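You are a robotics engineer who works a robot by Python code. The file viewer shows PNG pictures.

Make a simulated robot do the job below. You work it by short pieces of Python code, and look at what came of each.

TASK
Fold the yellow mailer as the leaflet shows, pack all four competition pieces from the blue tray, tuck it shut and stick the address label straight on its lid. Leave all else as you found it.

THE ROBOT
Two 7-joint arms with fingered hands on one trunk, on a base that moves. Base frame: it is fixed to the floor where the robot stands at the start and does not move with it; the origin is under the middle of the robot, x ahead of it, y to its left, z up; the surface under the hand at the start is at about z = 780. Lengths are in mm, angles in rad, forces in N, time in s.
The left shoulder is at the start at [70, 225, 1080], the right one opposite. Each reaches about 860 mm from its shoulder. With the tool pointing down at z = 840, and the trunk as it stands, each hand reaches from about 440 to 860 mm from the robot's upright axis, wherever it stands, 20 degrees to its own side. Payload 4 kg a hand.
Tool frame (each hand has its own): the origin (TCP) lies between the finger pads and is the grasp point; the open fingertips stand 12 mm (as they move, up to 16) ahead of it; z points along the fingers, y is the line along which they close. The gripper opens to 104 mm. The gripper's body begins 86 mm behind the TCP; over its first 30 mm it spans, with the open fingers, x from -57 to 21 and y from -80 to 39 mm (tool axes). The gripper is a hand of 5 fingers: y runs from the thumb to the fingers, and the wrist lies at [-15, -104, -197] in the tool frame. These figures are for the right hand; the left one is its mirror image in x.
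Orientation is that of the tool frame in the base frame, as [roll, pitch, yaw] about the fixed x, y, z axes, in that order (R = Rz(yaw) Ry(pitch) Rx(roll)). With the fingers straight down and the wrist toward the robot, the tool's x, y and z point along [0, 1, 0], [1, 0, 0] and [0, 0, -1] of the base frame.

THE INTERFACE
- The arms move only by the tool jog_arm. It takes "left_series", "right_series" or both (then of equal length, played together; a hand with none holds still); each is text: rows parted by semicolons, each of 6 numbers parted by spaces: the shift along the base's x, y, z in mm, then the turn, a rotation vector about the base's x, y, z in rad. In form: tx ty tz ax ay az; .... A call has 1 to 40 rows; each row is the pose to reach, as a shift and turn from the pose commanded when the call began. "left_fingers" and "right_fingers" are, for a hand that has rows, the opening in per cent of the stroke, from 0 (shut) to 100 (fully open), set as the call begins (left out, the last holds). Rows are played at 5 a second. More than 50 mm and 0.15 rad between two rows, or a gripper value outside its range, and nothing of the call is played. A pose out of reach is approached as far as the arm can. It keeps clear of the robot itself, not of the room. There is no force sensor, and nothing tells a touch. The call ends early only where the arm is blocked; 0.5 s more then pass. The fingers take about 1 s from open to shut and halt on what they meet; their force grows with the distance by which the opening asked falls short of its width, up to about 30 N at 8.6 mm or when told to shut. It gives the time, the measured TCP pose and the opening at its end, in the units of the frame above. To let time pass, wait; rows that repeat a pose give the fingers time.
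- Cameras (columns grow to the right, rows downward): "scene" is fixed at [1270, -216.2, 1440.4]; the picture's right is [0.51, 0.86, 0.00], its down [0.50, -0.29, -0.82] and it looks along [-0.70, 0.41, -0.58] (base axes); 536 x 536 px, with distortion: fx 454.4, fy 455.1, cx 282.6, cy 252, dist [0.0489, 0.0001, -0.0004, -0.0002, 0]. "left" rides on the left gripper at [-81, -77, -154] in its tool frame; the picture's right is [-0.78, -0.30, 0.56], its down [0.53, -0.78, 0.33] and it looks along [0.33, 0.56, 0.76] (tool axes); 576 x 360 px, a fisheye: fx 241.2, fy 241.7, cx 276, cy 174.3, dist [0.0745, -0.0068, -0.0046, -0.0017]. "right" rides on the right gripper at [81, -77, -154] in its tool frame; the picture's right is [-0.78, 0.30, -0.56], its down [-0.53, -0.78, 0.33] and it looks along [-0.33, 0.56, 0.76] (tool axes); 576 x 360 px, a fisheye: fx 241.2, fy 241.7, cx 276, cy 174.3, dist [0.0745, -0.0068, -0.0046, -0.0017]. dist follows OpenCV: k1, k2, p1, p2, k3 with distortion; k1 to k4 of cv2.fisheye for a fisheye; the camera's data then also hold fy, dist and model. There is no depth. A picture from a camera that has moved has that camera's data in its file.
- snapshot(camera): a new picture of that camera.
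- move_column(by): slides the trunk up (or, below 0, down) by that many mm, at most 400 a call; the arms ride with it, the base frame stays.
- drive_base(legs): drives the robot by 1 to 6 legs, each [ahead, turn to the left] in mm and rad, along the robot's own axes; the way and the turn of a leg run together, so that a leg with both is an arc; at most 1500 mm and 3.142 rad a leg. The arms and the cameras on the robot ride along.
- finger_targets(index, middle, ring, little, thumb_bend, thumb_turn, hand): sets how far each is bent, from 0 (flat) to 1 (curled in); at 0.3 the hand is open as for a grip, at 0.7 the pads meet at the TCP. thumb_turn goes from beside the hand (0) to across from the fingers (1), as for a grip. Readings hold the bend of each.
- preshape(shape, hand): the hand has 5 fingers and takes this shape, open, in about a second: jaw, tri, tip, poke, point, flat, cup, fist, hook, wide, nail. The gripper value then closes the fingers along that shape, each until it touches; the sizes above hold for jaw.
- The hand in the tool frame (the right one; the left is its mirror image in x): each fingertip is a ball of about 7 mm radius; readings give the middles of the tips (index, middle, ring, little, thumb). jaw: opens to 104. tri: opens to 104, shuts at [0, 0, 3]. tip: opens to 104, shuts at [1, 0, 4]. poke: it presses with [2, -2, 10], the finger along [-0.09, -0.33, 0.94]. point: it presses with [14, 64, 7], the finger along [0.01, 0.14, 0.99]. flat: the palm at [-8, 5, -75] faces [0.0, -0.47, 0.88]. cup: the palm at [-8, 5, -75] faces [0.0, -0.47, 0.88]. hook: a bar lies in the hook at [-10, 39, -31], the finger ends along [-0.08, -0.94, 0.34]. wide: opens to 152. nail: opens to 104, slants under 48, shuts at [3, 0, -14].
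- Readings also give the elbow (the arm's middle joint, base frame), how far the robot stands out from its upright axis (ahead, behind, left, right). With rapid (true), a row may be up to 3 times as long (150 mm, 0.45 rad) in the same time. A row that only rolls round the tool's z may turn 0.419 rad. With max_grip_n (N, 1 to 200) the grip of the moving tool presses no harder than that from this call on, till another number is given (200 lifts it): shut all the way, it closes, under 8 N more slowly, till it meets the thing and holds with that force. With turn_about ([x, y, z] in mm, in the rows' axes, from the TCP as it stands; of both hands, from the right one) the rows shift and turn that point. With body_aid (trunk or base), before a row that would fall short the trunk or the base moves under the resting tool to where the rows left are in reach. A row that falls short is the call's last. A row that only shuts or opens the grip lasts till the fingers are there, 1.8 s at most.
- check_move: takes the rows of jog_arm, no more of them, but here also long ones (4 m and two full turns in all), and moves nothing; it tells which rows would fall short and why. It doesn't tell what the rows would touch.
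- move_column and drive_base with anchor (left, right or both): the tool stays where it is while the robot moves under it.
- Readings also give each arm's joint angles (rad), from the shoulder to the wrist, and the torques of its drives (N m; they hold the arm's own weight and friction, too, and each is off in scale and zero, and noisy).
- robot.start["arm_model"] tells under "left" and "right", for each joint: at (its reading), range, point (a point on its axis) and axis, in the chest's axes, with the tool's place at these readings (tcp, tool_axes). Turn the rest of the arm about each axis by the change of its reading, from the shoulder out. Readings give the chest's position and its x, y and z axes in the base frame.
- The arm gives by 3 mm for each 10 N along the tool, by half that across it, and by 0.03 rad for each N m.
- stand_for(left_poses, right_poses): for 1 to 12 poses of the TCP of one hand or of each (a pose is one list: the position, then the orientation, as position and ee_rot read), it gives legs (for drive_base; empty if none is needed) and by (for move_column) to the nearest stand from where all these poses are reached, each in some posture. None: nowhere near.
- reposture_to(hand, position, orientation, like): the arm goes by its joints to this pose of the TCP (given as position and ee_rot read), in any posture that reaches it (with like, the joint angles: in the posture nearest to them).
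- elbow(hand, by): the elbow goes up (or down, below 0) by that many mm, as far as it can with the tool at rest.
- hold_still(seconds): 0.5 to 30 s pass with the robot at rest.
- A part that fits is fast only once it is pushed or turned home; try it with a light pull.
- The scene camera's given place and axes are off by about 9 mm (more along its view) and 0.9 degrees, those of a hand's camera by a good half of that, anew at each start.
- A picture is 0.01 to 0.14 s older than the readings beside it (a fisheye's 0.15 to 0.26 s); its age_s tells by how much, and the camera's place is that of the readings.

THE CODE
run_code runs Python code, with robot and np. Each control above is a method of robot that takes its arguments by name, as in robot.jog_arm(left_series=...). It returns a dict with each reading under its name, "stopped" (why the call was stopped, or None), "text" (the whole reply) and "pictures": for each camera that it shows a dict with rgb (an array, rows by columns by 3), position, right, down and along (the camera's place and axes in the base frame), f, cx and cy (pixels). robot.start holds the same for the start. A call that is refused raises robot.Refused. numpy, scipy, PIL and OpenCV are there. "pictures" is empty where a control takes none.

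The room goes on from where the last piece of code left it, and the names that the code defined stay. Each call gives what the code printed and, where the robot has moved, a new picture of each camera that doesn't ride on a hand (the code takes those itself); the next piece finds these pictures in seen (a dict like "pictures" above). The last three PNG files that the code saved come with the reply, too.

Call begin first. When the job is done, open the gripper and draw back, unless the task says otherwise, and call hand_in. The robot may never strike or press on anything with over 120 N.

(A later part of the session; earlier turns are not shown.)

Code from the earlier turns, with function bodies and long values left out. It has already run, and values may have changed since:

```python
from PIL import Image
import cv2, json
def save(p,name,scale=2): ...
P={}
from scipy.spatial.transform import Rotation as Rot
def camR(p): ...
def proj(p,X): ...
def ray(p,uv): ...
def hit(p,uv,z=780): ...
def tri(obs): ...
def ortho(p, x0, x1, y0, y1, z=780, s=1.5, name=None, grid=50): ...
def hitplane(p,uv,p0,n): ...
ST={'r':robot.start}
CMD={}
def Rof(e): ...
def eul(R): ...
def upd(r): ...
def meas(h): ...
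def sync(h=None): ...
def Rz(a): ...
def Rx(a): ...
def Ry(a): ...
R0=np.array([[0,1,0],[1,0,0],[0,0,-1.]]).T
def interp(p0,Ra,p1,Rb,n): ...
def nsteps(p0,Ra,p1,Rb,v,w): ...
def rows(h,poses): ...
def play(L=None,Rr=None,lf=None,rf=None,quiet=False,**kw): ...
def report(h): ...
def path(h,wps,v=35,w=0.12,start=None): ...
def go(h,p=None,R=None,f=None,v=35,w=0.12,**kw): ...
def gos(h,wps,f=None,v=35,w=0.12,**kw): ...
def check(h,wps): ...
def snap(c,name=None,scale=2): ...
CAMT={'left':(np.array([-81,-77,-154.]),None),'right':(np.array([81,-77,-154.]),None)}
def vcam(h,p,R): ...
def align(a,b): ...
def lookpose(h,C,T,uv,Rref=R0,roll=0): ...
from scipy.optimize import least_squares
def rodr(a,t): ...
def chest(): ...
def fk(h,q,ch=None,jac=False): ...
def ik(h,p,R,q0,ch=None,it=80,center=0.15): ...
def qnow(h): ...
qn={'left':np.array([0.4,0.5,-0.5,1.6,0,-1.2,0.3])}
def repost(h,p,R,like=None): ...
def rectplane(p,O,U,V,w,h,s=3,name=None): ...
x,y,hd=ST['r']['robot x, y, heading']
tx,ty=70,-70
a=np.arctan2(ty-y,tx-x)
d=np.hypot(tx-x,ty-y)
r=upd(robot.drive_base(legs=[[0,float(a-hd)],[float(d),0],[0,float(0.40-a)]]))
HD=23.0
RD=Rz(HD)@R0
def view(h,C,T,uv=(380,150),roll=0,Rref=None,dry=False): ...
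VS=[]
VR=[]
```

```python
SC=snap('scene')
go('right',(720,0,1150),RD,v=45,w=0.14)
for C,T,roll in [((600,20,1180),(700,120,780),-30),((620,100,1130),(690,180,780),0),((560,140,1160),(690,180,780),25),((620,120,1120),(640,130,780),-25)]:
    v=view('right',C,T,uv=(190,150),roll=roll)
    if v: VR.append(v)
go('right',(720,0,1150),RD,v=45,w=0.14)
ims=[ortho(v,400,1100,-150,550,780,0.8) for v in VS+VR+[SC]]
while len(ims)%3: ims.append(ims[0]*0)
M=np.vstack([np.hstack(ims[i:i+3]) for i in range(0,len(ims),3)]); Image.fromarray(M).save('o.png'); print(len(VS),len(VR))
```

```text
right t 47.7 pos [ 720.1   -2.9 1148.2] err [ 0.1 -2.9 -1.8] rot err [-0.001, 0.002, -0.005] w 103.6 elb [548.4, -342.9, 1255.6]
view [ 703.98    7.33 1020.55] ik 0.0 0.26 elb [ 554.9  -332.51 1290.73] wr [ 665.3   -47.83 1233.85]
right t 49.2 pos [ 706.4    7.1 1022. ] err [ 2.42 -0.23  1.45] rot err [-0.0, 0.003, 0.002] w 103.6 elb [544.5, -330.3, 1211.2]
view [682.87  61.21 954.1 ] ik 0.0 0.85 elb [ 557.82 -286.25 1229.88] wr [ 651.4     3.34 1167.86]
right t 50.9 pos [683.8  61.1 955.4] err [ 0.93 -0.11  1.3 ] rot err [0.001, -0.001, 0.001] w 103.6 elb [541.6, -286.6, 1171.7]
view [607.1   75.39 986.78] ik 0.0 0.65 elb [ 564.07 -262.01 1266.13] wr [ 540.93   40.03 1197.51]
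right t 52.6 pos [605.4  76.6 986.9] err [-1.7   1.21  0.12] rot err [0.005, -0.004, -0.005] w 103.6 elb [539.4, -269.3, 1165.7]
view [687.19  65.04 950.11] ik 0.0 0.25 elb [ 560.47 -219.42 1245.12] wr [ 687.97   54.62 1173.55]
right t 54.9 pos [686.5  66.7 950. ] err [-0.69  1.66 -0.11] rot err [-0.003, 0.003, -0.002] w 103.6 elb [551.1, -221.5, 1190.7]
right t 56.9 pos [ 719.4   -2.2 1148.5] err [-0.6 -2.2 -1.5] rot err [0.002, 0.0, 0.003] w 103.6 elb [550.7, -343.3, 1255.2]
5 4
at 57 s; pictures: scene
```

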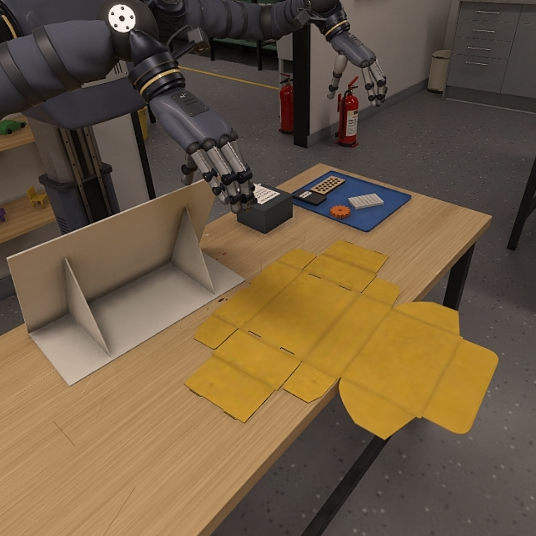

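View /workdir/runs/start0/o.png

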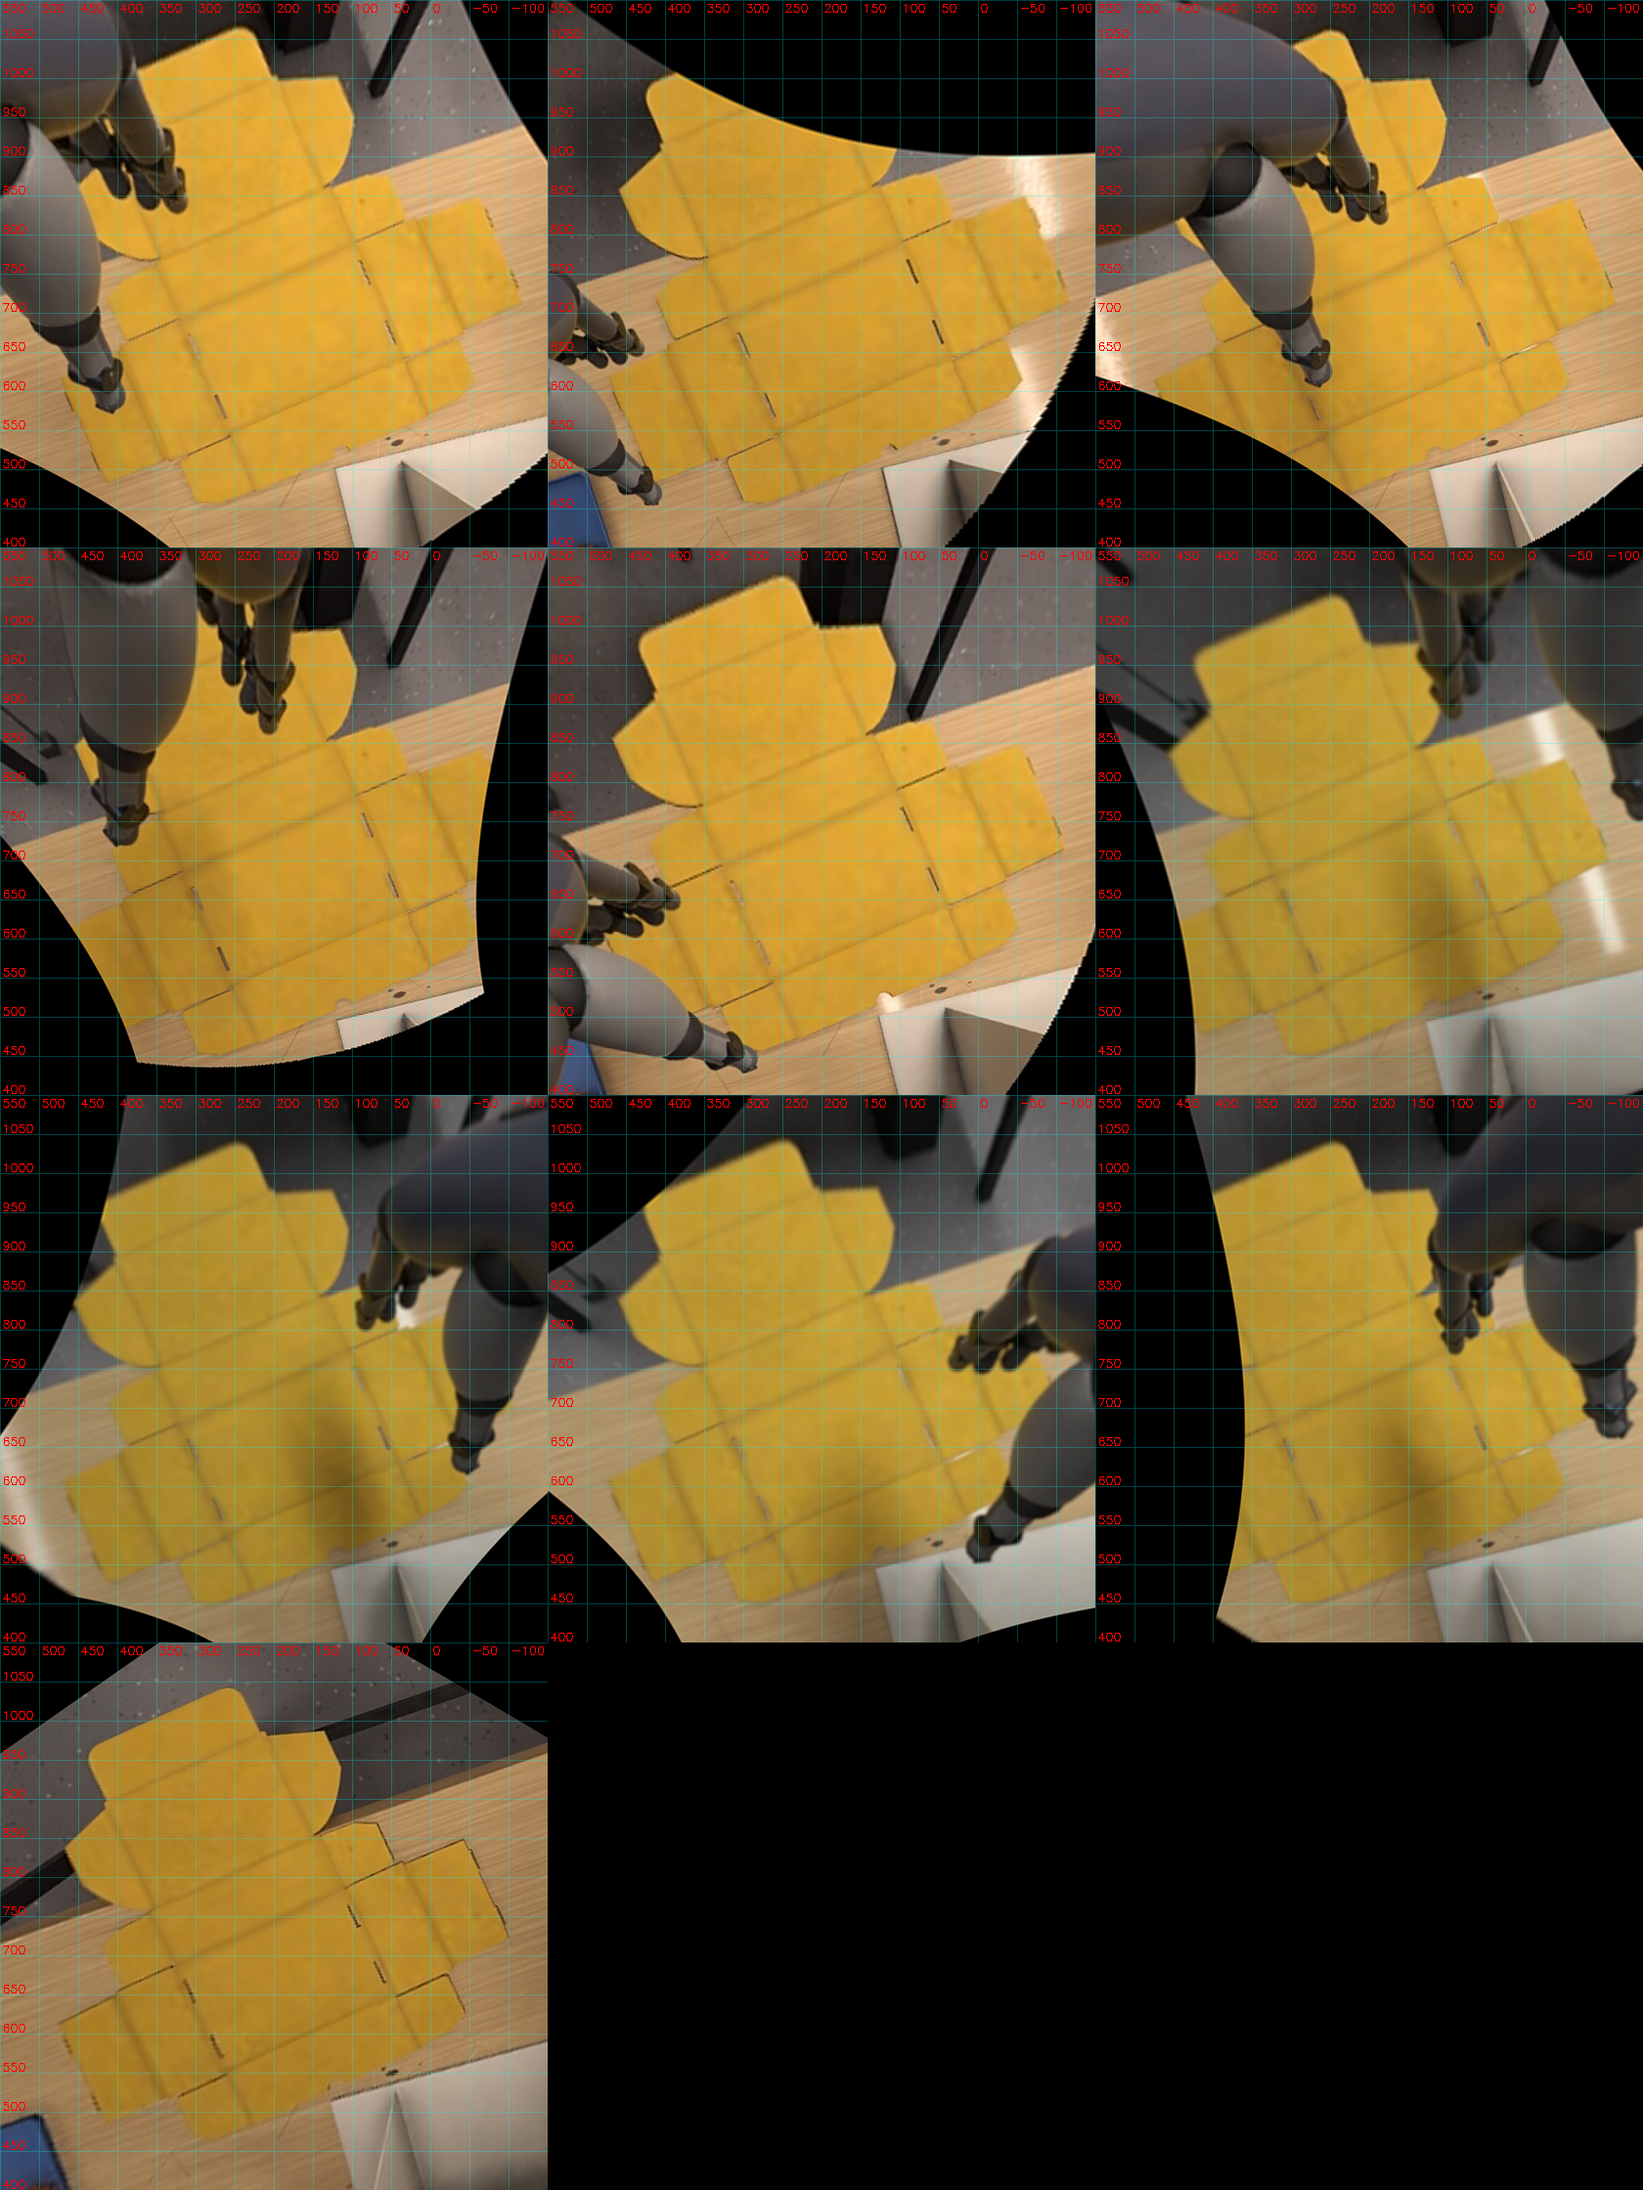

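```python
def feat(im):
    f=im.astype(np.float32)+1
    yl=(f[...,1]-f[...,2])/(f[...,1]+f[...,2]); lum=np.log(f.sum(2))
    lum=lum-cv2.GaussianBlur(lum,(0,0),12)
    return np.dstack([cv2.GaussianBlur(yl,(0,0),2),cv2.GaussianBlur(lum,(0,0),2)*0.5]).astype(np.float32)
X0,X1,Y0,Y1,SS=400,1100,-150,550,2
ALL=[('left',v) for v in VS]+[('right',v) for v in VR]+[('scene',SC)]
def match(ALLv,ref,LM,z=780,rad=22,half=16):
    F=[feat(ortho(v,X0,X1,Y0,Y1,z,SS,grid=0)) for _,v in ALLv]; obs=[]
    for j,(x,y) in enumerate(LM):
        u=int((Y1-y)*SS); w=int((X1-x)*SS); hh=half*SS; rr=rad*SS
        T=F[ref][w-hh:w+hh+1,u-hh:u+hh+1]
        for i,f in enumerate(F):
            a,b_=max(0,w-hh-rr),max(0,u-hh-rr)
            res=cv2.matchTemplate(f[a:w+hh+rr+1,b_:u+hh+rr+1],T,cv2.TM_CCOEFF_NORMED)
            _,mx,_,loc=cv2.minMaxLoc(res)
            if mx>0.8 and 0<loc[0]<res.shape[1]-1 and 0<loc[1]<res.shape[0]-1:
                X=[X1-(a+loc[1]+hh)/SS,Y1-(b_+loc[0]+hh)/SS,z]
                obs.append((i,j,proj(ALLv[i][1],X)[0]))
    return obs
LM=[(1058,245),(1000,205),(998,128),(858,140),(872,70),(845,-55),(712,-110),(615,-50),(533,45),(500,128),(460,290),(510,322),(725,415),(765,360),(855,465),(985,430),(672,58),(752,90),(580,275),(658,305),(540,258),(688,328),(488,425),(672,-35),(815,40),(905,412)]
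LM.append((524,122))
obs=match(ALL,4,LM); print(len(obs),np.bincount([o[0] for o in obs]),np.bincount([o[1] for o in obs]))
def corr(v,d):
    c=dict(v); M=camR(v); c['position']=v['position']+M.T@d[:3]
    c['right'],c['down'],c['along']=Rot.from_rotvec(d[3:]).as_matrix().T@M; return c
def BA(obs,nl,LM):
    nv=len(ALL); idx={'left':0,'right':1,'scene':2}
    by=[[o for o in obs if o[0]==i] for i in range(nv)]
    def unpack(x): return x[:18].reshape(3,6)*[1,1,1,.001,.001,.001],x[18],x[19:19+3*nl].reshape(nl,3),x[19+3*nl:].reshape(nv,6)*[1,1,1,.001,.001,.001]
    def res(x):
        D,z,L,E=unpack(x); out=[]
        for i,(h,v) in enumerate(ALL):
            if not by[i]: continue
            c=corr(v,D[idx[h]]+E[i]); js=[o[1] for o in by[i]]
            out.append(((proj(c,L[js]+[0,0,z])-np.array([o[2] for o in by[i]]))/0.4).ravel())
        out+= [(x[:18].reshape(3,6)/np.array([[3,3,3,6,6,6],[3,3,3,6,6,6],[15,15,15,15,15,15]])).ravel(),L[:,2]/1.5,(x[19+3*nl:].reshape(nv,6)/[.7,.7,.7,1.5,1.5,1.5]).ravel(),(L[:,:2]-LM).ravel()/100]
        return np.concatenate(out)
    x0=np.r_[np.zeros(18),780,np.c_[LM,np.zeros(nl)].ravel(),np.zeros(nv*6)]
    s=least_squares(res,x0,loss='soft_l1',max_nfev=40)
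    r=res(s.x)[:2*len(obs)]*0.4; print('med res',np.median(np.abs(r)),'>2px',(np.abs(r)>2).sum())
    return unpack(s.x)
D,zt,L,E=BA(obs,len(LM),np.array(LM,float))
print(D*[1,1,1,1000,1000,1000],zt); print(L); print(E*[1,1,1,1000,1000,1000])
```

```text
165 [20 20 13 13 27 18 12 18 12 12] [ 3  1  1  9  7  6  7  9  9 10  8  9  8  6  7  2  4  3  9  8  3  1  2  8 10  5 10]
med res 0.11645837589901475 >2px 7
[[ 0.12  6.26  6.   -4.14 10.74  0.7 ]
 [ 4.02 -1.99 -0.14 -1.4  -1.14 -4.05]
 [ 3.54 -6.84 -7.15  1.06 -8.48 30.37]] 780.6927407500244
[[1036.34  241.09    0.13]
 [ 980.31  202.     -0.01]
 [ 979.25  126.91   -0.01]
 [ 842.86  139.97    0.1 ]
 [ 855.07   70.66    1.13]
 [ 832.22  -53.01   -0.52]
 [ 702.58 -106.89    0.57]
 [ 606.86  -47.44    0.18]
 [ 526.72   44.93   -2.11]
 [ 494.79  129.21    1.03]
 [ 454.25  289.75   -0.32]
 [ 504.79  317.2     0.12]
 [ 713.01  406.25   -0.07]
 [ 753.88  353.44   -2.45]
 [ 837.33  453.11    1.01]
 [ 962.81  418.94    0.35]
 [ 662.69   58.54   -0.2 ]
 [ 742.16   89.83   -0.74]
 [ 572.15  271.13    0.03]
 [ 648.65  300.18   -0.38]
 [ 533.49  255.37    0.32]
 [ 677.55  322.69   -0.  ]
 [ 498.69  421.66   -0.27]
 [ 662.99  -32.78   -0.44]
 [ 802.19   41.36    0.7 ]
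 [ 885.39  401.86    0.96]
 [ 517.67  122.16   -0.49]]
[[ 0.47  0.16  0.1  -0.17  0.73 -0.39]
 [-0.2   0.03  0.12 -0.07 -0.68 -1.69]
 [ 0.29  0.19 -0.48 -0.4   0.21  0.84]
 [-0.85 -0.03  0.29  0.18 -0.19  0.52]
 [ 0.09 -0.19  0.06  0.23  0.27  0.32]
 [ 0.11  0.16 -0.01 -0.1  -0.17 -1.6 ]
 [-0.03 -0.79 -0.23  0.49 -0.22  0.95]
 [ 0.25  0.7   0.23 -1.05  0.31  0.43]
 [-0.18 -0.23  0.    0.42  0.01 -0.34]
 [ 0.01 -0.01 -0.01  0.01 -0.07  0.14]]
at 57 s; pictures: none, as the robot has not moved
```

```python
DC={'left':D[0].copy(),'right':D[1].copy(),'scene':D[2].copy()}
def snap(c,name=None,scale=2):
    raw=robot.snapshot(camera=c)['pictures'][c]; p=corr(raw,DC[c]); p['raw']=raw; P[c]=p
    if c!='scene': p['tcp']=meas(c)
    if name: save(p,name,scale)
    return p
for h in ['left','right']:
    vv=[corr(v,DC[h]) for hh,v in ALL if hh==h]
    CAMT[h]=(np.mean([v['tcp'][1].T@(v['position']-v['tcp'][0]) for v in vv],0), np.mean([camR(v)@v['tcp'][1] for v in vv],0))
    print(CAMT[h])
VC=[corr(v,DC[h]+E[i]) for i,(h,v) in enumerate(ALL)]
# mailer frame: a to the lid, b to the left, z above table
MF={'o':np.array([655.,180.,779.]),'yaw':23.0}
def W(a,b=None,z=None):
    x=np.array([a,b,z],float) if b is not None else np.array(a,float)
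    return MF['o']+x@Rz(MF['yaw']).T
def M_(X): return (np.array(X,float)-MF['o'])@Rz(MF['yaw'])
def orthoM(p,a0,a1,b0,b1,z=2,s=2,name=None,grid=50):
    Wd=int((b1-b0)*s); H=int((a1-a0)*s)
    bb,aa=np.meshgrid(b1-np.arange(Wd)/s,a1-np.arange(H)/s)
    uv=proj(p,W(np.c_[aa.ravel(),bb.ravel(),np.full(aa.size,z)])).astype(np.float32)
    im=np.ascontiguousarray(cv2.remap(p['rgb'],uv[:,0].reshape(H,Wd),uv[:,1].reshape(H,Wd),cv2.INTER_CUBIC))
    if grid:
        ov=im.copy()
        for x in range(int(np.ceil(a0/grid))*grid,int(a1)+1,grid):
            v=int((a1-x)*s); cv2.line(ov,(0,v),(Wd,v),(0,100,255),1)
        for y in range(int(np.ceil(b0/grid))*grid,int(b1)+1,grid):
            u=int((b1-y)*s); cv2.line(ov,(u,0),(u,H),(0,100,255),1)
        im=cv2.addWeighted(im,0.7,ov,0.3,0)
        for x in range(int(np.ceil(a0/grid))*grid,int(a1)+1,grid): cv2.putText(im,str(x),(2,int((a1-x)*s)-2),0,0.45,(255,0,0),1)
        for y in range(int(np.ceil(b0/grid))*grid,int(b1)+1,grid): cv2.putText(im,str(y),(int((b1-y)*s)+2,12),0,0.45,(255,0,0),1)
    if name: Image.fromarray(im).save(name)
    return im
orthoM(VC[1],-200,420,-310,310,2,2,'o1.png'); orthoM(VC[4],-200,420,-310,310,2,2,'o2.png');
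```

```text
(array([ -76.08,  -78.67, -147.76]), array([[-0.78, -0.3 ,  0.55],
       [ 0.53, -0.78,  0.33],
       [ 0.33,  0.55,  0.77]]))
(array([  79.15,  -74.93, -156.94]), array([[-0.77,  0.3 , -0.56],
       [-0.54, -0.78,  0.33],
       [-0.33,  0.55,  0.76]]))
at 57 s; pictures: o1.png, o2.png
```

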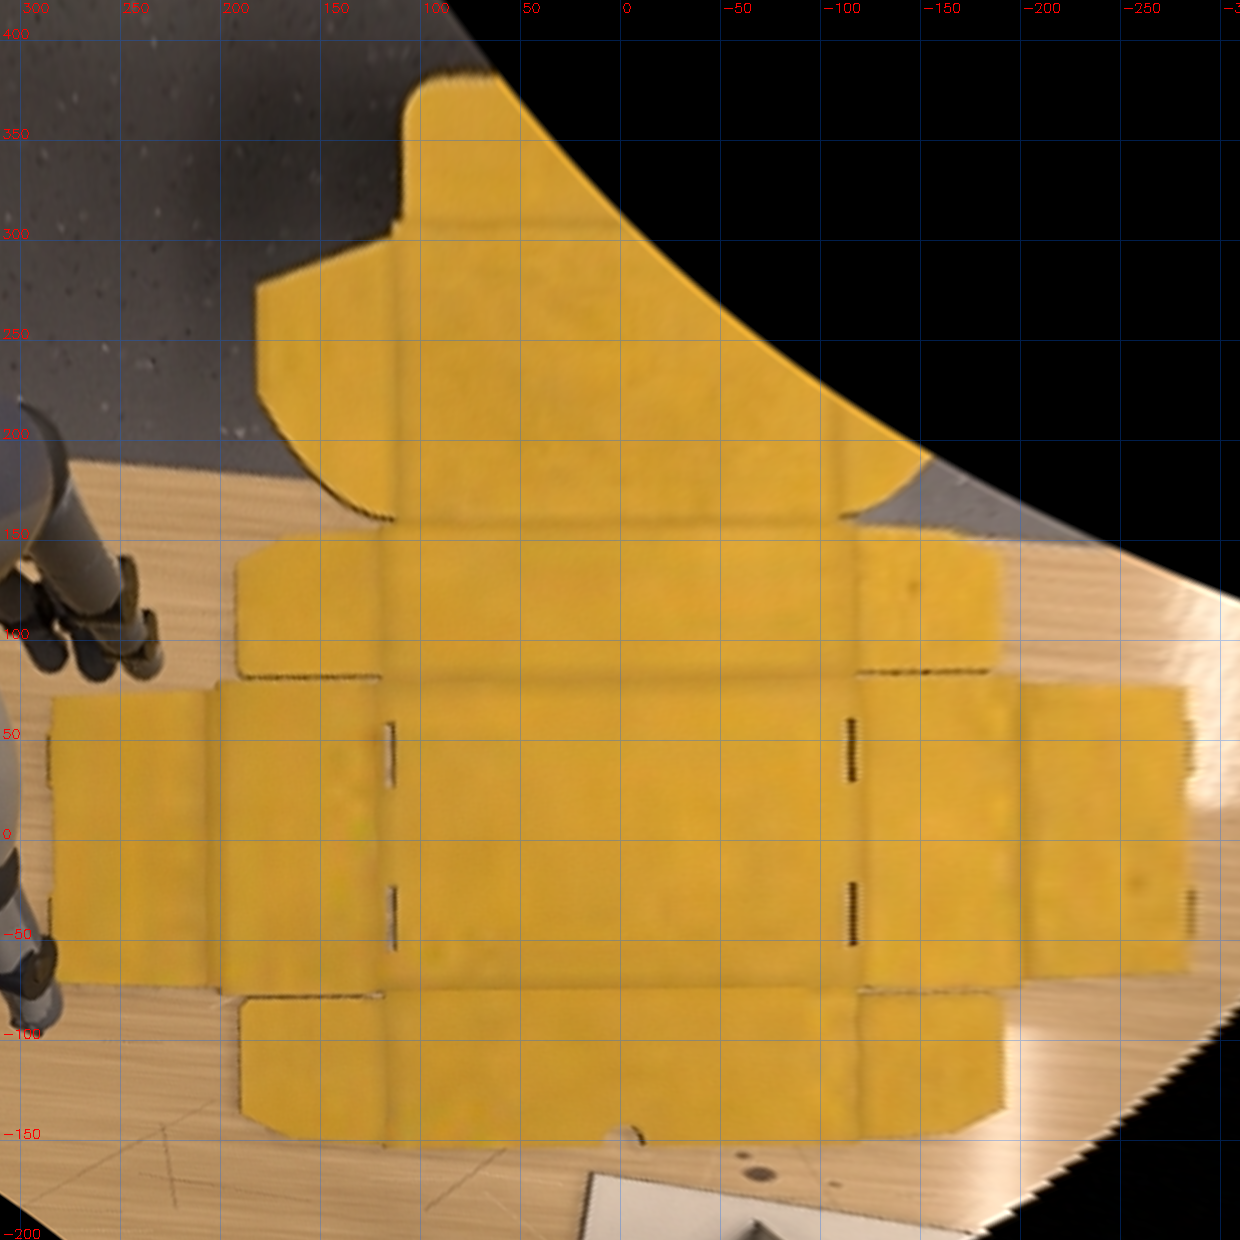

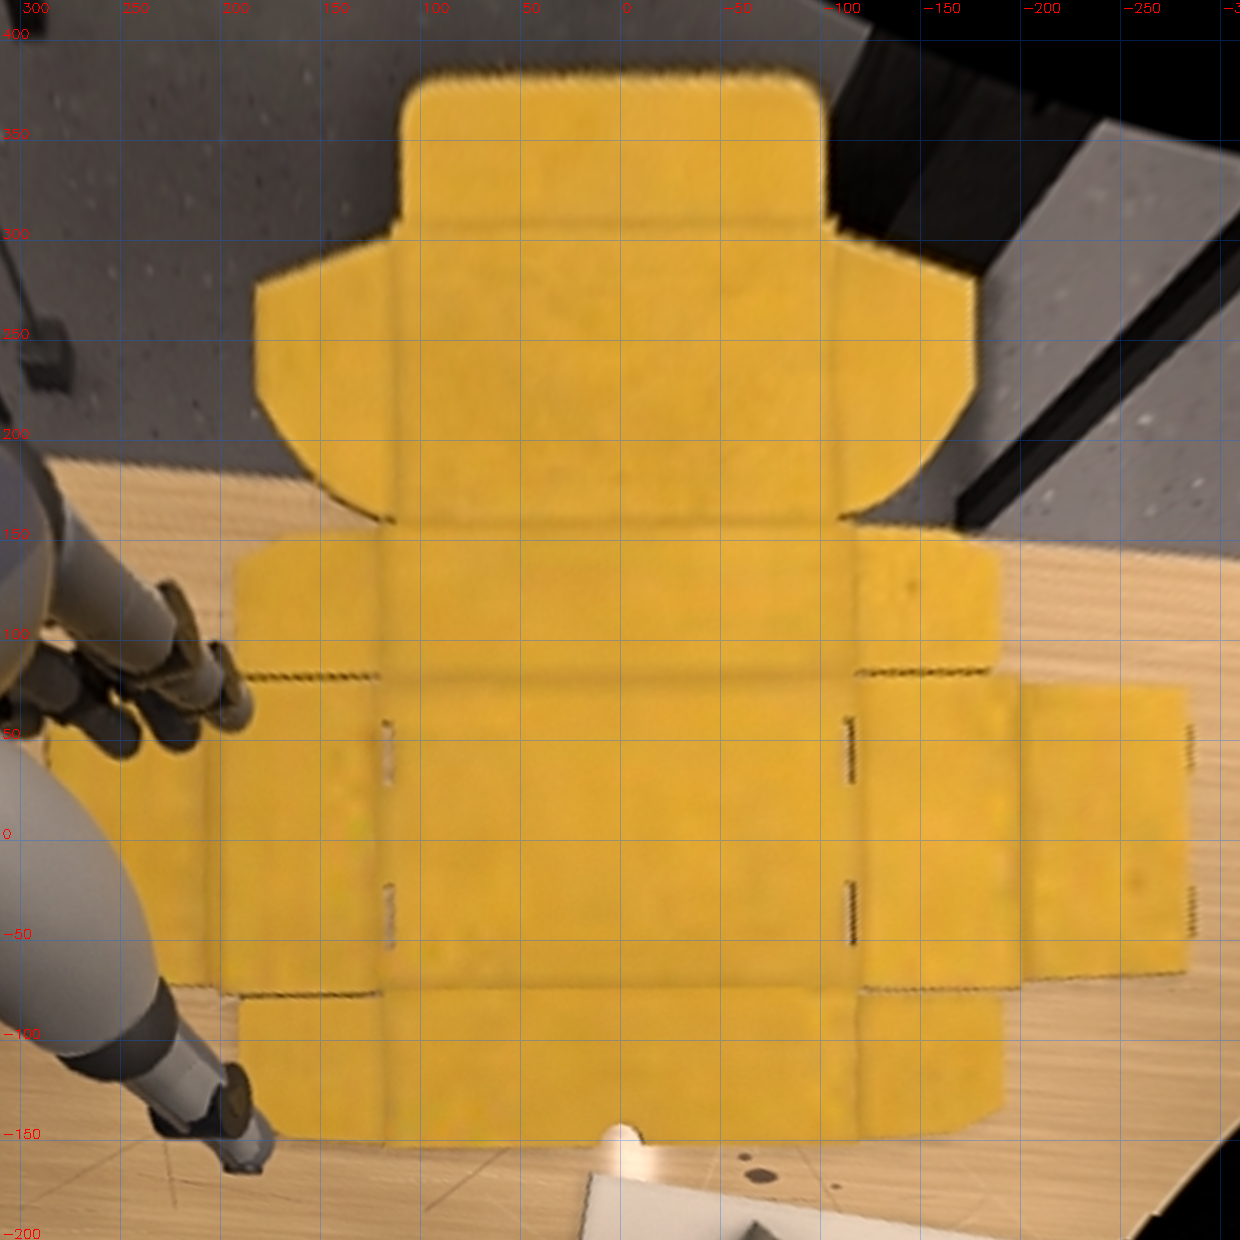

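```python
MF['o']=W(2.5,-0.3,0); MF['yaw']=22.5
MF['o'][2]=779.3
def tips(h): return np.array(ST['r'][h+'_fingertips'])
def tipsW(h): p,R=meas(h); return p+tips(h)@R.T
def shape(h,s):
    r=upd(robot.preshape(shape=s,hand=h)); return r
def grip(h,f,n=1,**kw):
    s=[CMD[h]]*n
    return play(L=s,lf=f,quiet=True,**kw) if h=='left' else play(Rr=s,rf=f,quiet=True,**kw)
def fing(h,**kw):
    r=upd(robot.finger_targets(hand=h,**kw)); return r
def hs(h): r=ST['r']; print(h,r[h+'_shape'],r[h+'_width'],r[h+'_bend'],r[h+'_fingertips'])
for s in ['point','poke','flat','hook','tip','wide','nail']:
    shape('right',s); hs('right')
for f in (60,45,35,25,15,5,0):
    grip('right',f); print(f,end=' '); hs('right')
grip('right',30)
print(M_(meas('left')[0]),M_(meas('right')[0]),M_(chest()[0]))
```

```text
right point 0.1 [0.27, 0.99, 0.97, 0.96, 1.0, 0.62] [[14.0, 65.1, -0.4], [-10.4, -7.4, -55.9], [-25.4, -10.5, -57.8], [-38.3, -10.4, -61.8], [19.5, 32.7, -27.8]]
right poke 0.1 [0.68, 0.9, 0.92, 0.92, 1.0, 0.93] [[1.7, 3.6, 4.4], [-8.7, -3.0, -41.4], [-25.4, -7.4, -49.8], [-38.6, -9.6, -54.7], [10.9, -0.3, -39.1]]
right flat 95.8 [0.03, 0.05, 0.08, 0.12, 0.34, 0.21] [[9.6, 92.7, -20.1], [-11.8, 99.2, -12.4], [-31.7, 89.1, -15.5], [-55.5, 69.6, -30.3], [41.9, 53.9, -46.2]]
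right hook 40.0 [0.57, 0.49, 0.55, 0.63, 0.76, 0.14] [[7.9, 34.6, -16.5], [-10.9, 39.7, -8.1], [-28.3, 34.1, -15.6], [-46.8, 24.0, -29.1], [46.8, 49.9, -42.3]]
right tip 92.1 [0.33, 0.9, 0.94, 0.93, 0.32, 0.92] [[-0.1, 56.2, 3.5], [-9.2, -2.2, -42.6], [-25.6, -6.9, -52.4], [-36.8, -6.7, -57.9], [8.8, -54.0, 4.6]]
right wide 151.2 [0.15, 0.18, 0.18, 0.14, 0.0, 1.0] [[6.6, 81.3, -14.2], [-11.1, 80.2, -11.7], [-30.0, 78.5, -13.1], [-46.2, 69.3, -29.3], [-1.8, -82.5, -14.7]]
right nail 92.7 [0.31, 0.92, 0.93, 0.91, 0.35, 0.98] [[1.3, 57.7, 3.1], [-9.2, -3.2, -45.4], [-26.3, -6.9, -51.3], [-37.0, -7.9, -53.7], [-0.3, -60.0, 1.2]]
60 right nail 62.0 [0.49, 0.93, 0.95, 0.96, 0.38, 1.0] [[-0.7, 38.5, -2.9], [-8.2, -4.8, -47.0], [-25.2, -7.1, -55.4], [-35.8, -7.5, -61.4], [-1.6, -38.5, -4.0]]
45 right nail 44.1 [0.63, 0.93, 0.95, 0.97, 0.4, 1.0] [[1.5, 28.6, -13.8], [-8.8, -4.7, -48.0], [-25.3, -6.9, -56.0], [-36.0, -7.5, -62.2], [0.7, -29.3, -15.1]]
35 right nail 35.9 [0.67, 0.93, 0.95, 0.96, 0.46, 1.0] [[2.0, 24.5, -13.3], [-8.9, -4.0, -47.2], [-25.3, -6.9, -56.0], [-35.2, -8.0, -62.1], [1.3, -26.6, -15.1]]
25 right nail 25.1 [0.71, 0.93, 0.95, 0.96, 0.5, 1.0] [[1.7, 19.4, -14.0], [-8.9, -4.0, -47.2], [-24.7, -7.4, -55.7], [-35.2, -8.0, -62.1], [1.4, -20.5, -15.2]]
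15 right nail 15.6 [0.73, 0.93, 0.95, 0.96, 0.5, 1.0] [[2.7, 14.9, -13.2], [-8.9, -4.0, -47.2], [-24.7, -7.4, -55.7], [-35.2, -8.0, -62.1], [3.0, -15.3, -15.4]]
5 right nail 4.8 [0.75, 0.93, 0.95, 0.96, 0.5, 1.0] [[4.0, 8.7, -14.0], [-8.9, -4.0, -47.2], [-25.0, -6.8, -57.0], [-37.4, -8.6, -61.7], [2.8, -9.8, -14.7]]
0 right nail 0.3 [0.77, 0.95, 0.97, 0.98, 0.99, 1.0] [[4.7, 3.7, -13.9], [-9.4, -4.3, -50.0], [-25.5, -6.8, -57.9], [-36.3, -8.0, -64.6], [2.0, -4.4, -16.4]]
[-105.82  365.19  340.4 ] [ -14.39 -191.47  368.9 ] [-627.78  -11.43  509.9 ]
at 74 s; pictures: scene
```

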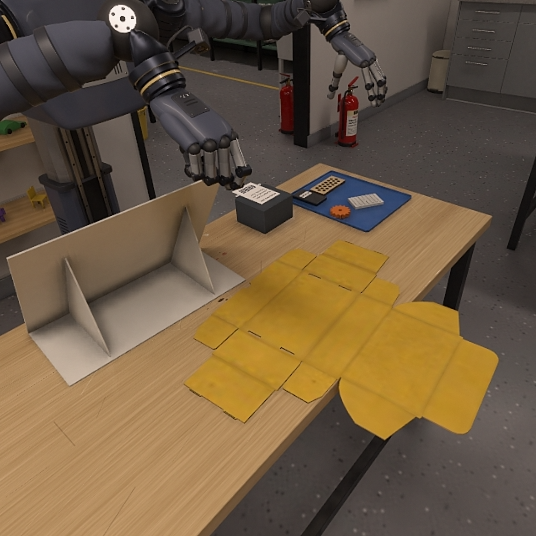

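```python
def RM(z,y):
    # tool frame from tool z and tool y directions given in the mailer frame
    z=np.array(z,float); z/=np.linalg.norm(z); y=np.array(y,float); y-=z*(y@z); y/=np.linalg.norm(y)
    return Rz(MF['yaw'])@np.c_[np.cross(y,z),y,z]
RD=RM((0,0,-1),(1,0,0))
Rs=RM((0.6,0.8,0),(0.8,-0.6,0))
pr=W(0,-10,300)
print(ik('right',pr,Rs,qnow('right'))[:2])
r=check('right',[(pr,Rs)])
pl_,Rl_=view('left',W(-30,20,440),W(0,-10,300)-Rs[:,2]*25,uv=(400,150),roll=20,dry=True); print(M_(pl_))
```

```text
(array([ 0.11, -0.37, -0.07,  1.76, -2.78,  0.41, -2.26]), np.float64(3.858628385677243e-13))
right hand would fall short: row 1 (row 1: joint 5 at its end (1 is at the shoulder); short by 63.0 mm and 0.541 rad; another posture of the arm reaches the last pose; with body_aid the robot looks for a place from which the rows are in reach)
right fingertips at the last pose, as now bent (base frame): [[681.0, 152.0, 1081.0], [646.0, 126.0, 1070.0], [640.0, 118.0, 1054.0], [638.0, 112.0, 1043.0], [635.0, 161.0, 1081.0]]
view [ 674.94  240.7  1051.36] ik 0.0 0.69 elb [ 313.38  355.71 1204.43] wr [ 610.59  285.49 1260.87]
[ 39.15  48.73 272.06]
at 74 s; pictures: scene
```

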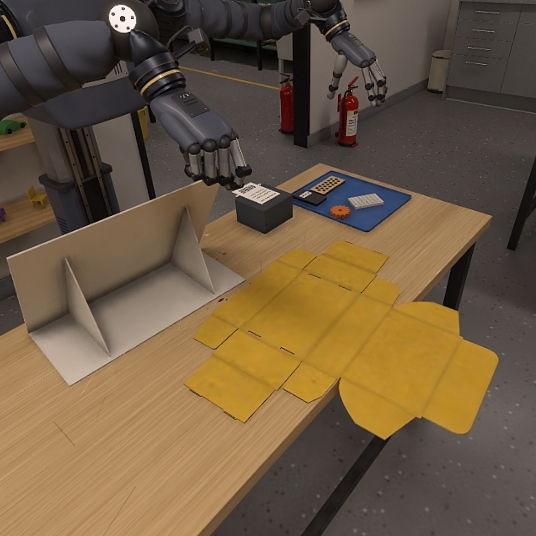

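```python
qn['right']=np.array([0.8,0.6,-0.6,1.7,0.5,-1.4,0.4])
p=W(-20,-220,420)
q,e,pts,m=ik('right',p,RM((0.3,0,-1),(1,0,0)),qn['right']); print(q,e,m,M_(pts[3]))
repost('right',p,RM((0.3,0,-1),(1,0,0)),q)
pr=W(0,-40,330)
print(ik('right',pr,Rs,qnow('right'))[:2])
r=check('right',[(pr,Rs)])
```

```text
[ 1.18  0.81 -0.84  1.98  0.7  -1.51  0.87] 8.991523998590235e-13 0.49658953248624527 [-327.84 -462.11  430.41]
right [722.5, -30.3, 1199.3] [1.285, 0.867, -0.976, 1.979, 0.757, -1.447, 0.935] [530.4, -385.2, 1234.6]
(array([ 0.25,  0.11, -0.4 ,  1.86, -0.21, -0.51,  1.95]), np.float64(3.2108202798357695e-13))
every row is in reach
right fingertips at the last pose, as now bent (base frame): [[692.0, 126.0, 1111.0], [658.0, 99.0, 1100.0], [652.0, 93.0, 1084.0], [650.0, 86.0, 1073.0], [647.0, 135.0, 1111.0]]
at 78 s; pictures: scene
```

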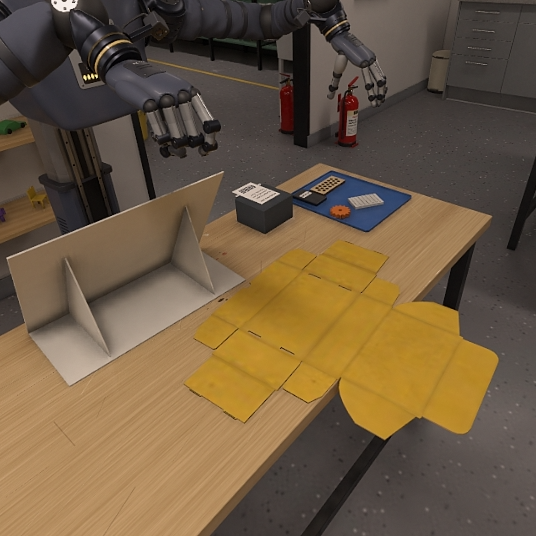

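```python
Sc=corr(SC,DC['scene'])
a=hit(Sc,[(30,333.5),(70,385),(245,279.5)],781); print(M_(a))
d=a[1]-a[0]; d/=np.linalg.norm(d); n=np.cross(d,[0,0,1])
t1=hitplane(Sc,[(7,256.5)],a[0],n)[0]; t2=t1+(a[2]-a[1]); print(M_(t1),M_(t2),proj(Sc,t2))
b1=a[0]; b2=a[0]+(a[2]-a[1])
EAS=np.array([b1+(b2-b1)*u+(t1-b1)*v for u in np.linspace(0,1,22) for v in np.linspace(0,1.02,14)])
# ribs
for u in (0.2,0.8):
    o=b1+(b2-b1)*u
    for s in np.linspace(0,1,8):
        EAS=np.vstack([EAS,(o+(t1-b1)*0.72)*(1-s)+(o+(a[1]-a[0]))*s])
print(proj(Sc,EAS[[-16,-9,-8,-1]]))
def segd(A,B,Pts):
    d=B-A; t=np.clip((Pts-A)@d/(d@d),0,1); return np.linalg.norm(Pts-(A+t[:,None]*d),axis=1).min()
def clear(h,p,R,pts):
    cam=p+R@CAMT[h][0]; sx=1 if h=='right' else -1
    return dict(upper=round(segd(pts[1],pts[3],EAS)-55),fore=round(segd(pts[3],pts[5],EAS)-50),hand=round(segd(pts[5],p+R@np.array([-15*sx,-10,-70]),EAS)-45),cam=round(np.linalg.norm(EAS-cam,axis=1).min()-30))
def qswivel(h,p,R,q0):
    return ik(h,p,R,q0,center=0.0)
def test(h,p,R,q0=None,ch=None):
    q,e,pts,m=ik(h,p,R,qnow(h) if q0 is None else q0,ch)
    print(h,'M',M_(p),'q',q,'e',round(e,1),'m',round(m,2),'elb',M_(pts[3]).round(),'wr',M_(pts[5]).round(),'cam',M_(p+R@CAMT[h][0]).round(),clear(h,p,R,pts)); return q
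test('right',W(0,-40,420),Rs)
pl_,Rl_=view('left',W(-40,10,560),W(0,-40,420)-Rs[:,2]*25,uv=(400,150),roll=10,dry=True); print(M_(pl_))
```

```text
[[-421.   -373.5     1.7 ]
 [-234.01 -402.36    1.7 ]
 [-169.04   11.68    1.7 ]]
[-267.93 -397.13  272.68] [-202.96   16.91  272.68] [[223.83 169.44]]
[[ 65.24 261.3 ]
 [113.19 358.99]
 [183.51 209.5 ]
 [216.83 296.51]]
right M [  0. -40. 420.] q [ 0.42  0.15 -0.44  2.   -0.11 -0.79  1.95] e 0.0 m 0.52 elb [-404. -275.  215.] wr [-202. -135.  405.] cam [-154. -121.  499.] {'upper': 49, 'fore': 21, 'hand': 84, 'cam': 201}
view [ 671.89  213.93 1168.38] ik 0.0 0.63 elb [ 314.27  372.32 1260.83] wr [ 588.96  274.01 1367.27]
[ 26.09  25.17 389.08]
at 78 s; pictures: none, as the robot has not moved
```

```python
MF0=dict(MF)
fl=[]
for p,R in [(W(-60,420,420),RM((0.55,0,-0.83),(1,0,0))),(W(-250,620,420),RM((0.3,0.45,-0.83),(0.5,0.85,0)))]:
    r=check('left',[(p,R)])
    if 'fall short' not in r['text']:
        go('left',p,R,v=45,w=0.14); upd(robot.hold_still(seconds=0.5)); fl.append(snap('left'))
ims=[orthoM(v,-1200,2200,-1200,2200,-779,0.22,grid=200) for v in fl+[VC[0],VC[7]]]
Image.fromarray(np.vstack([np.hstack(ims[:2]),np.hstack(ims[2:4])])).save('o.png')
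save(fl[0],'v0.png');save(fl[1],'v1.png')
```

```text
every row is in reach
left fingertips at the last pose, as now bent (base frame): [[489.0, 559.0, 1230.0], [484.0, 575.0, 1229.0], [476.0, 590.0, 1233.0], [459.0, 599.0, 1247.0], [397.0, 527.0, 1166.0]]
left t 79.6 pos [ 439.6  543.9 1200.9] err [-1.66 -1.87  1.6 ] rot err [-0.003, 0.002, -0.005] w 103.5 elb [-56.7, 475.9, 1291.2]
every row is in reach
left fingertips at the last pose, as now bent (base frame): [[201.0, 706.0, 1229.0], [184.0, 710.0, 1229.0], [167.0, 711.0, 1232.0], [150.0, 700.0, 1245.0], [183.0, 609.0, 1166.0]]
left t 82.2 pos [ 186.8  657.5 1196.9] err [-2.38 -0.34 -2.4 ] rot err [-0.001, -0.005, 0.0] w 103.5 elb [-147.7, 399.3, 1391.0]
at 83 s; pictures: scene, o.png, v0.png, v1.png
```

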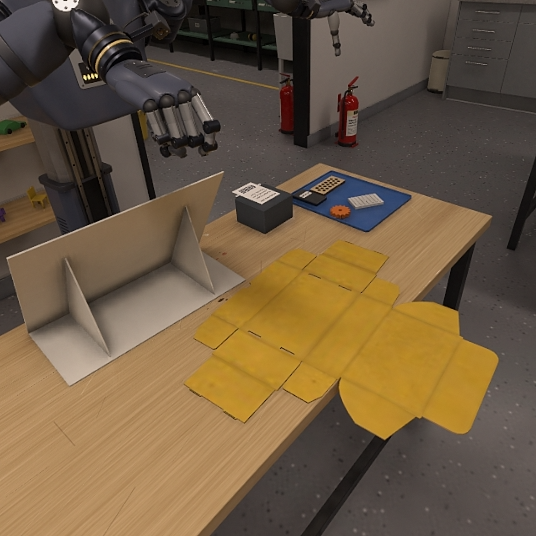

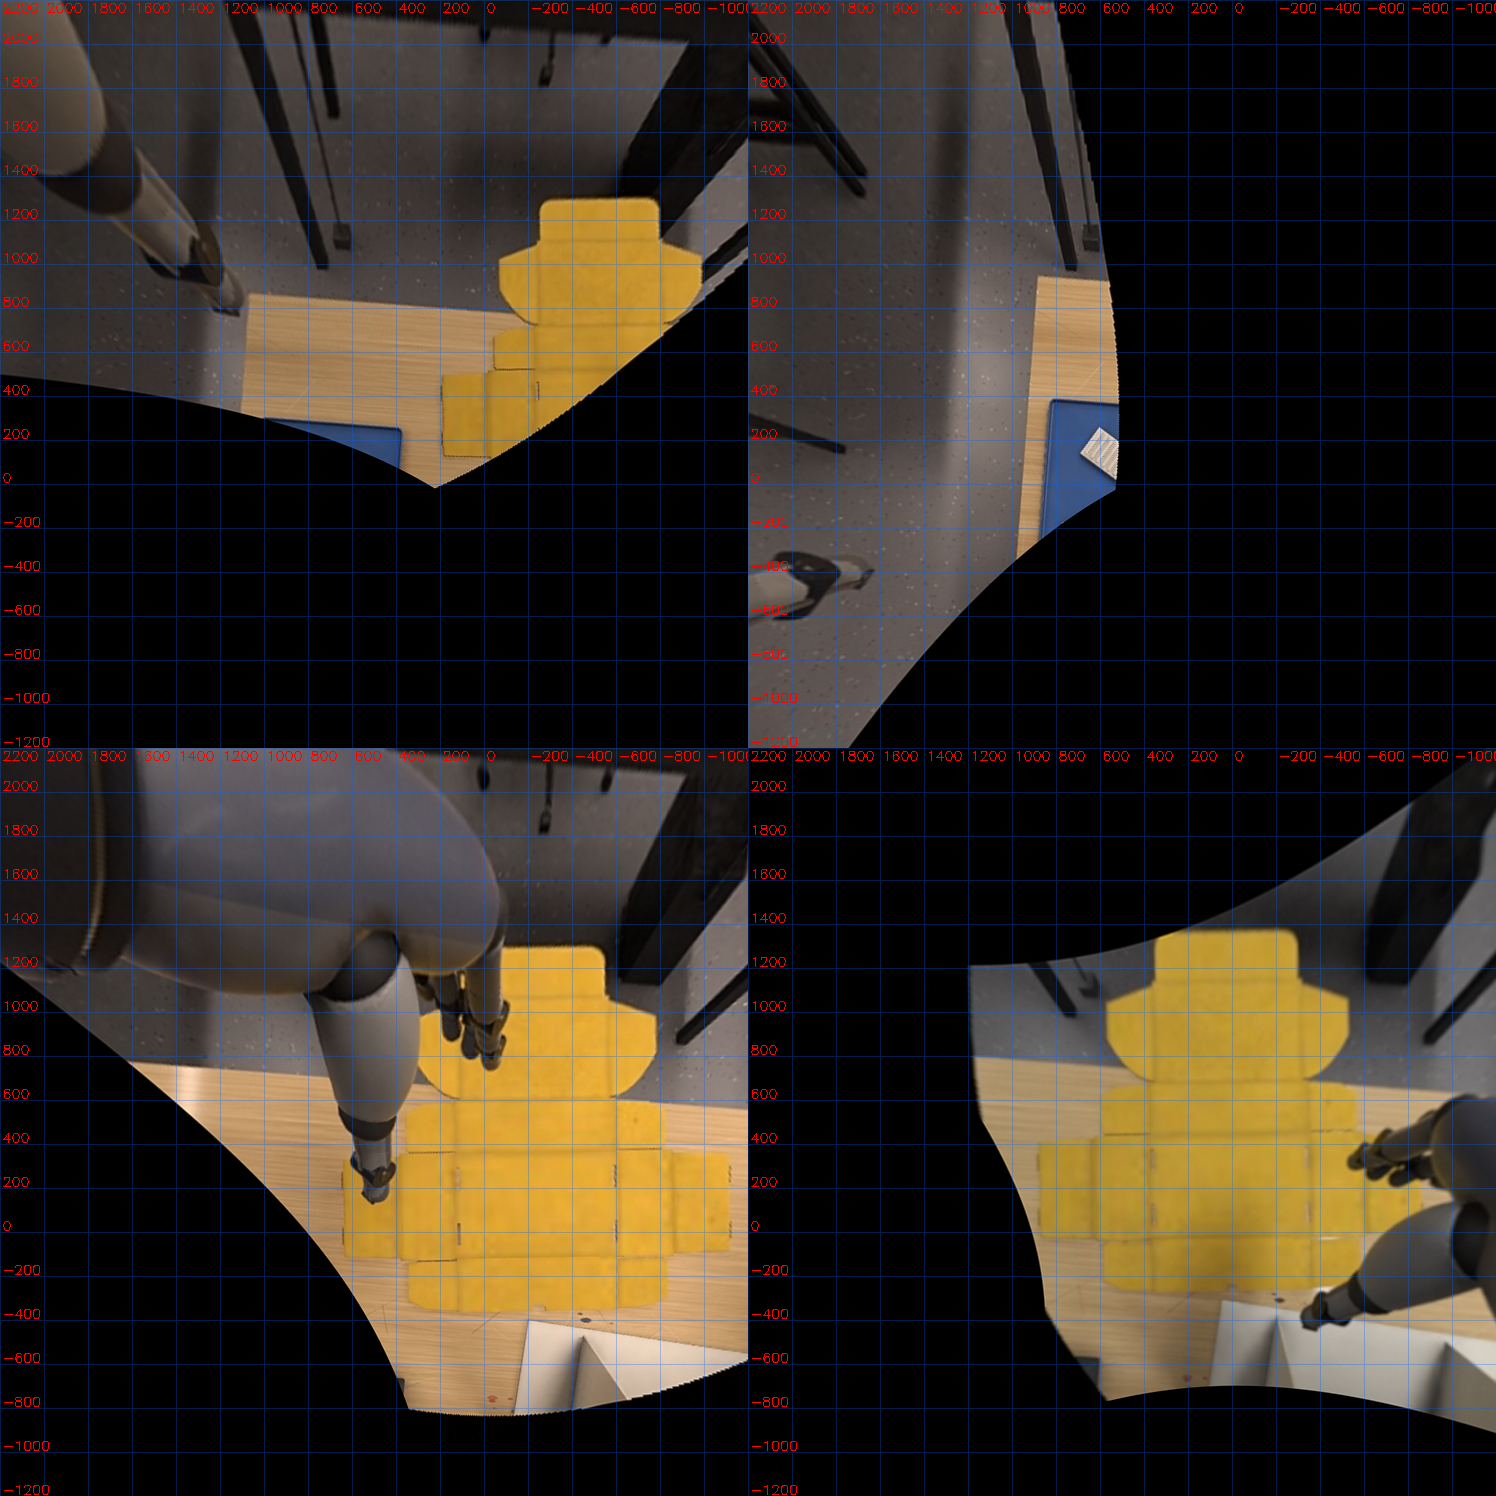

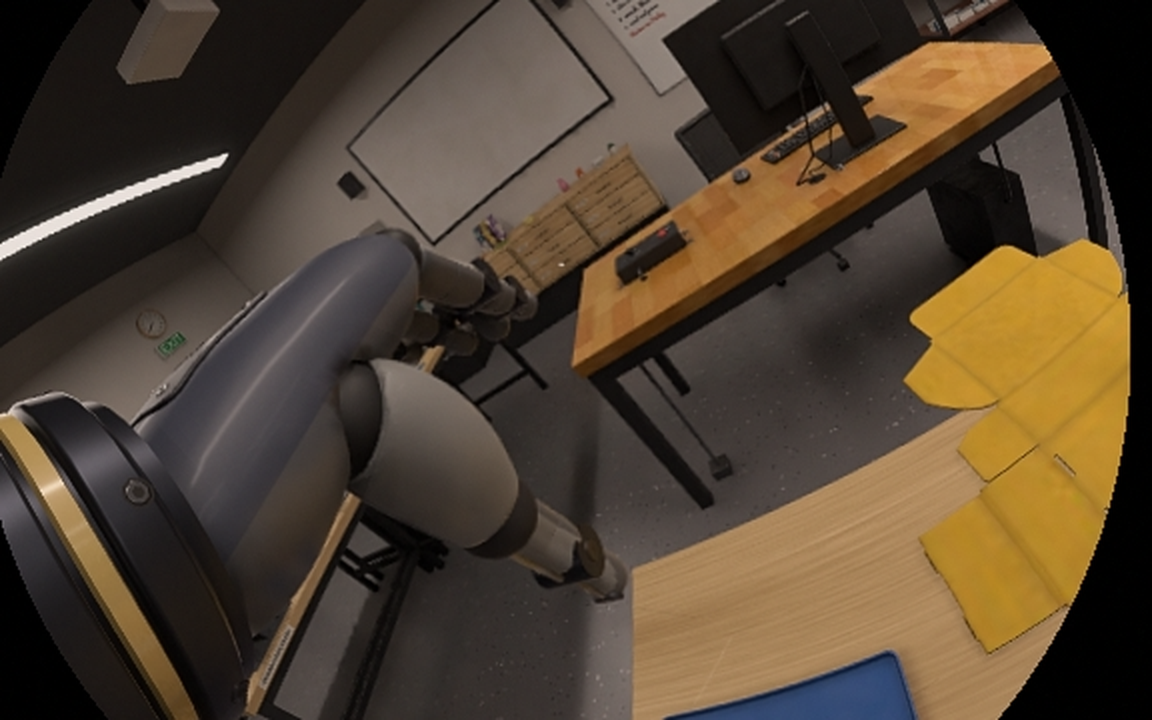

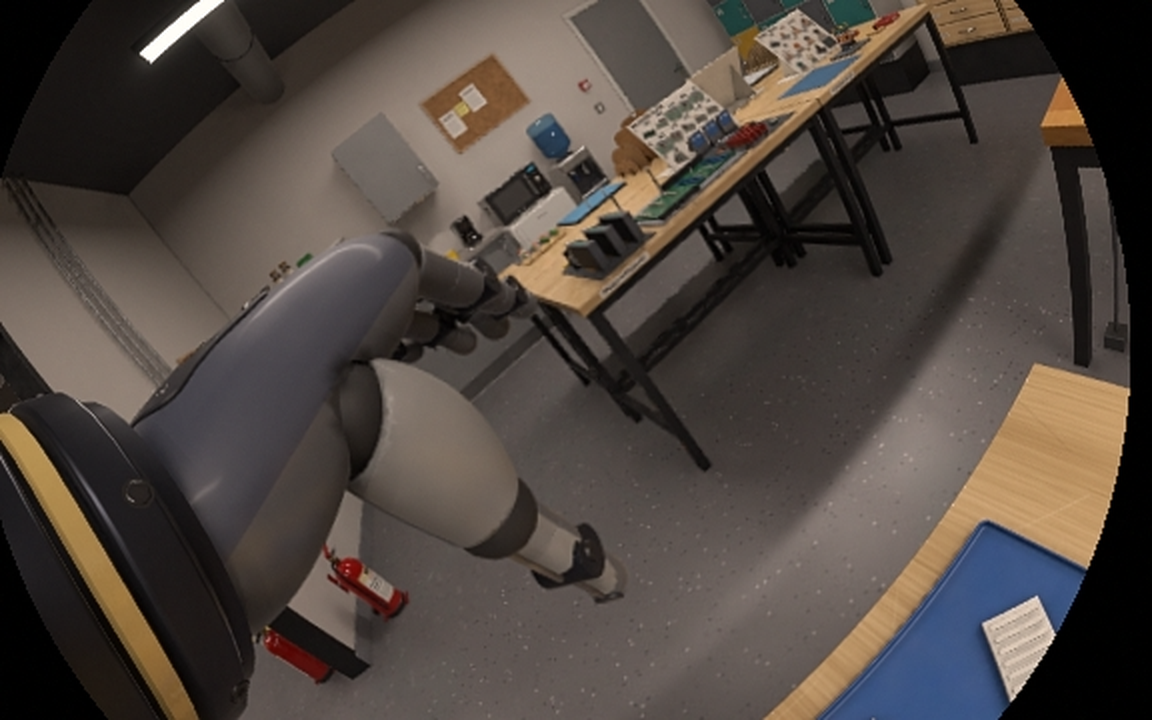

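```python
go('left',W(-60,330,470),RM((0.2,0,-1),(1,0,0)),v=45,w=0.14)
go('right',W(0,-40,450),Rs,w=0.14)
print(clear('right',*meas('right'),fk('right',qnow('right'))[2]))
pl_,Rl_=lookpose('left',W(-10,30,590),W(0,-40,450)-Rs[:,2]*25,(420,150),Rref=RD,roll=0)
q=test('left',pl_,Rl_)
print(M_(pl_+tips('left')@Rl_.T))
r=check('left',[(pl_,Rl_)])
```

```text
left t 84.8 pos [ 473.3  462.  1250.9] err [-2.4  -0.62  1.6 ] rot err [0.003, 0.006, 0.001] w 103.5 elb [111.1, 481.6, 1216.7]
right t 87.7 pos [ 673.1  144.4 1228.9] err [ 0.37  0.65 -0.4 ] rot err [-0.004, 0.005, 0.001] w 30.6 elb [449.1, -267.6, 1036.6]
{'upper': 29, 'fore': 25, 'hand': 116, 'cam': 231}
left M [ 19.11  38.01 408.62] q [ 1.53  0.31 -1.12  1.06  1.45 -1.47  0.6 ] e 0.0 m 0.54 elb [-242.  303.  506.] wr [ -2. 135. 609.] cam [-10.  30. 590.] {'upper': 312, 'fore': 301, 'hand': 265, 'cam': 335}
[[ 70.4   16.2  390.4 ]
 [ 73.27  31.63 383.82]
 [ 78.76  47.76 380.68]
 [ 85.41  68.33 392.68]
 [-34.56  52.87 424.18]]
every row is in reach
left fingertips at the last pose, as now bent (base frame): [[716.0, 222.0, 1171.0], [713.0, 237.0, 1164.0], [711.0, 255.0, 1161.0], [709.0, 276.0, 1173.0], [604.0, 215.0, 1205.0]]
at 88 s; pictures: scene
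```

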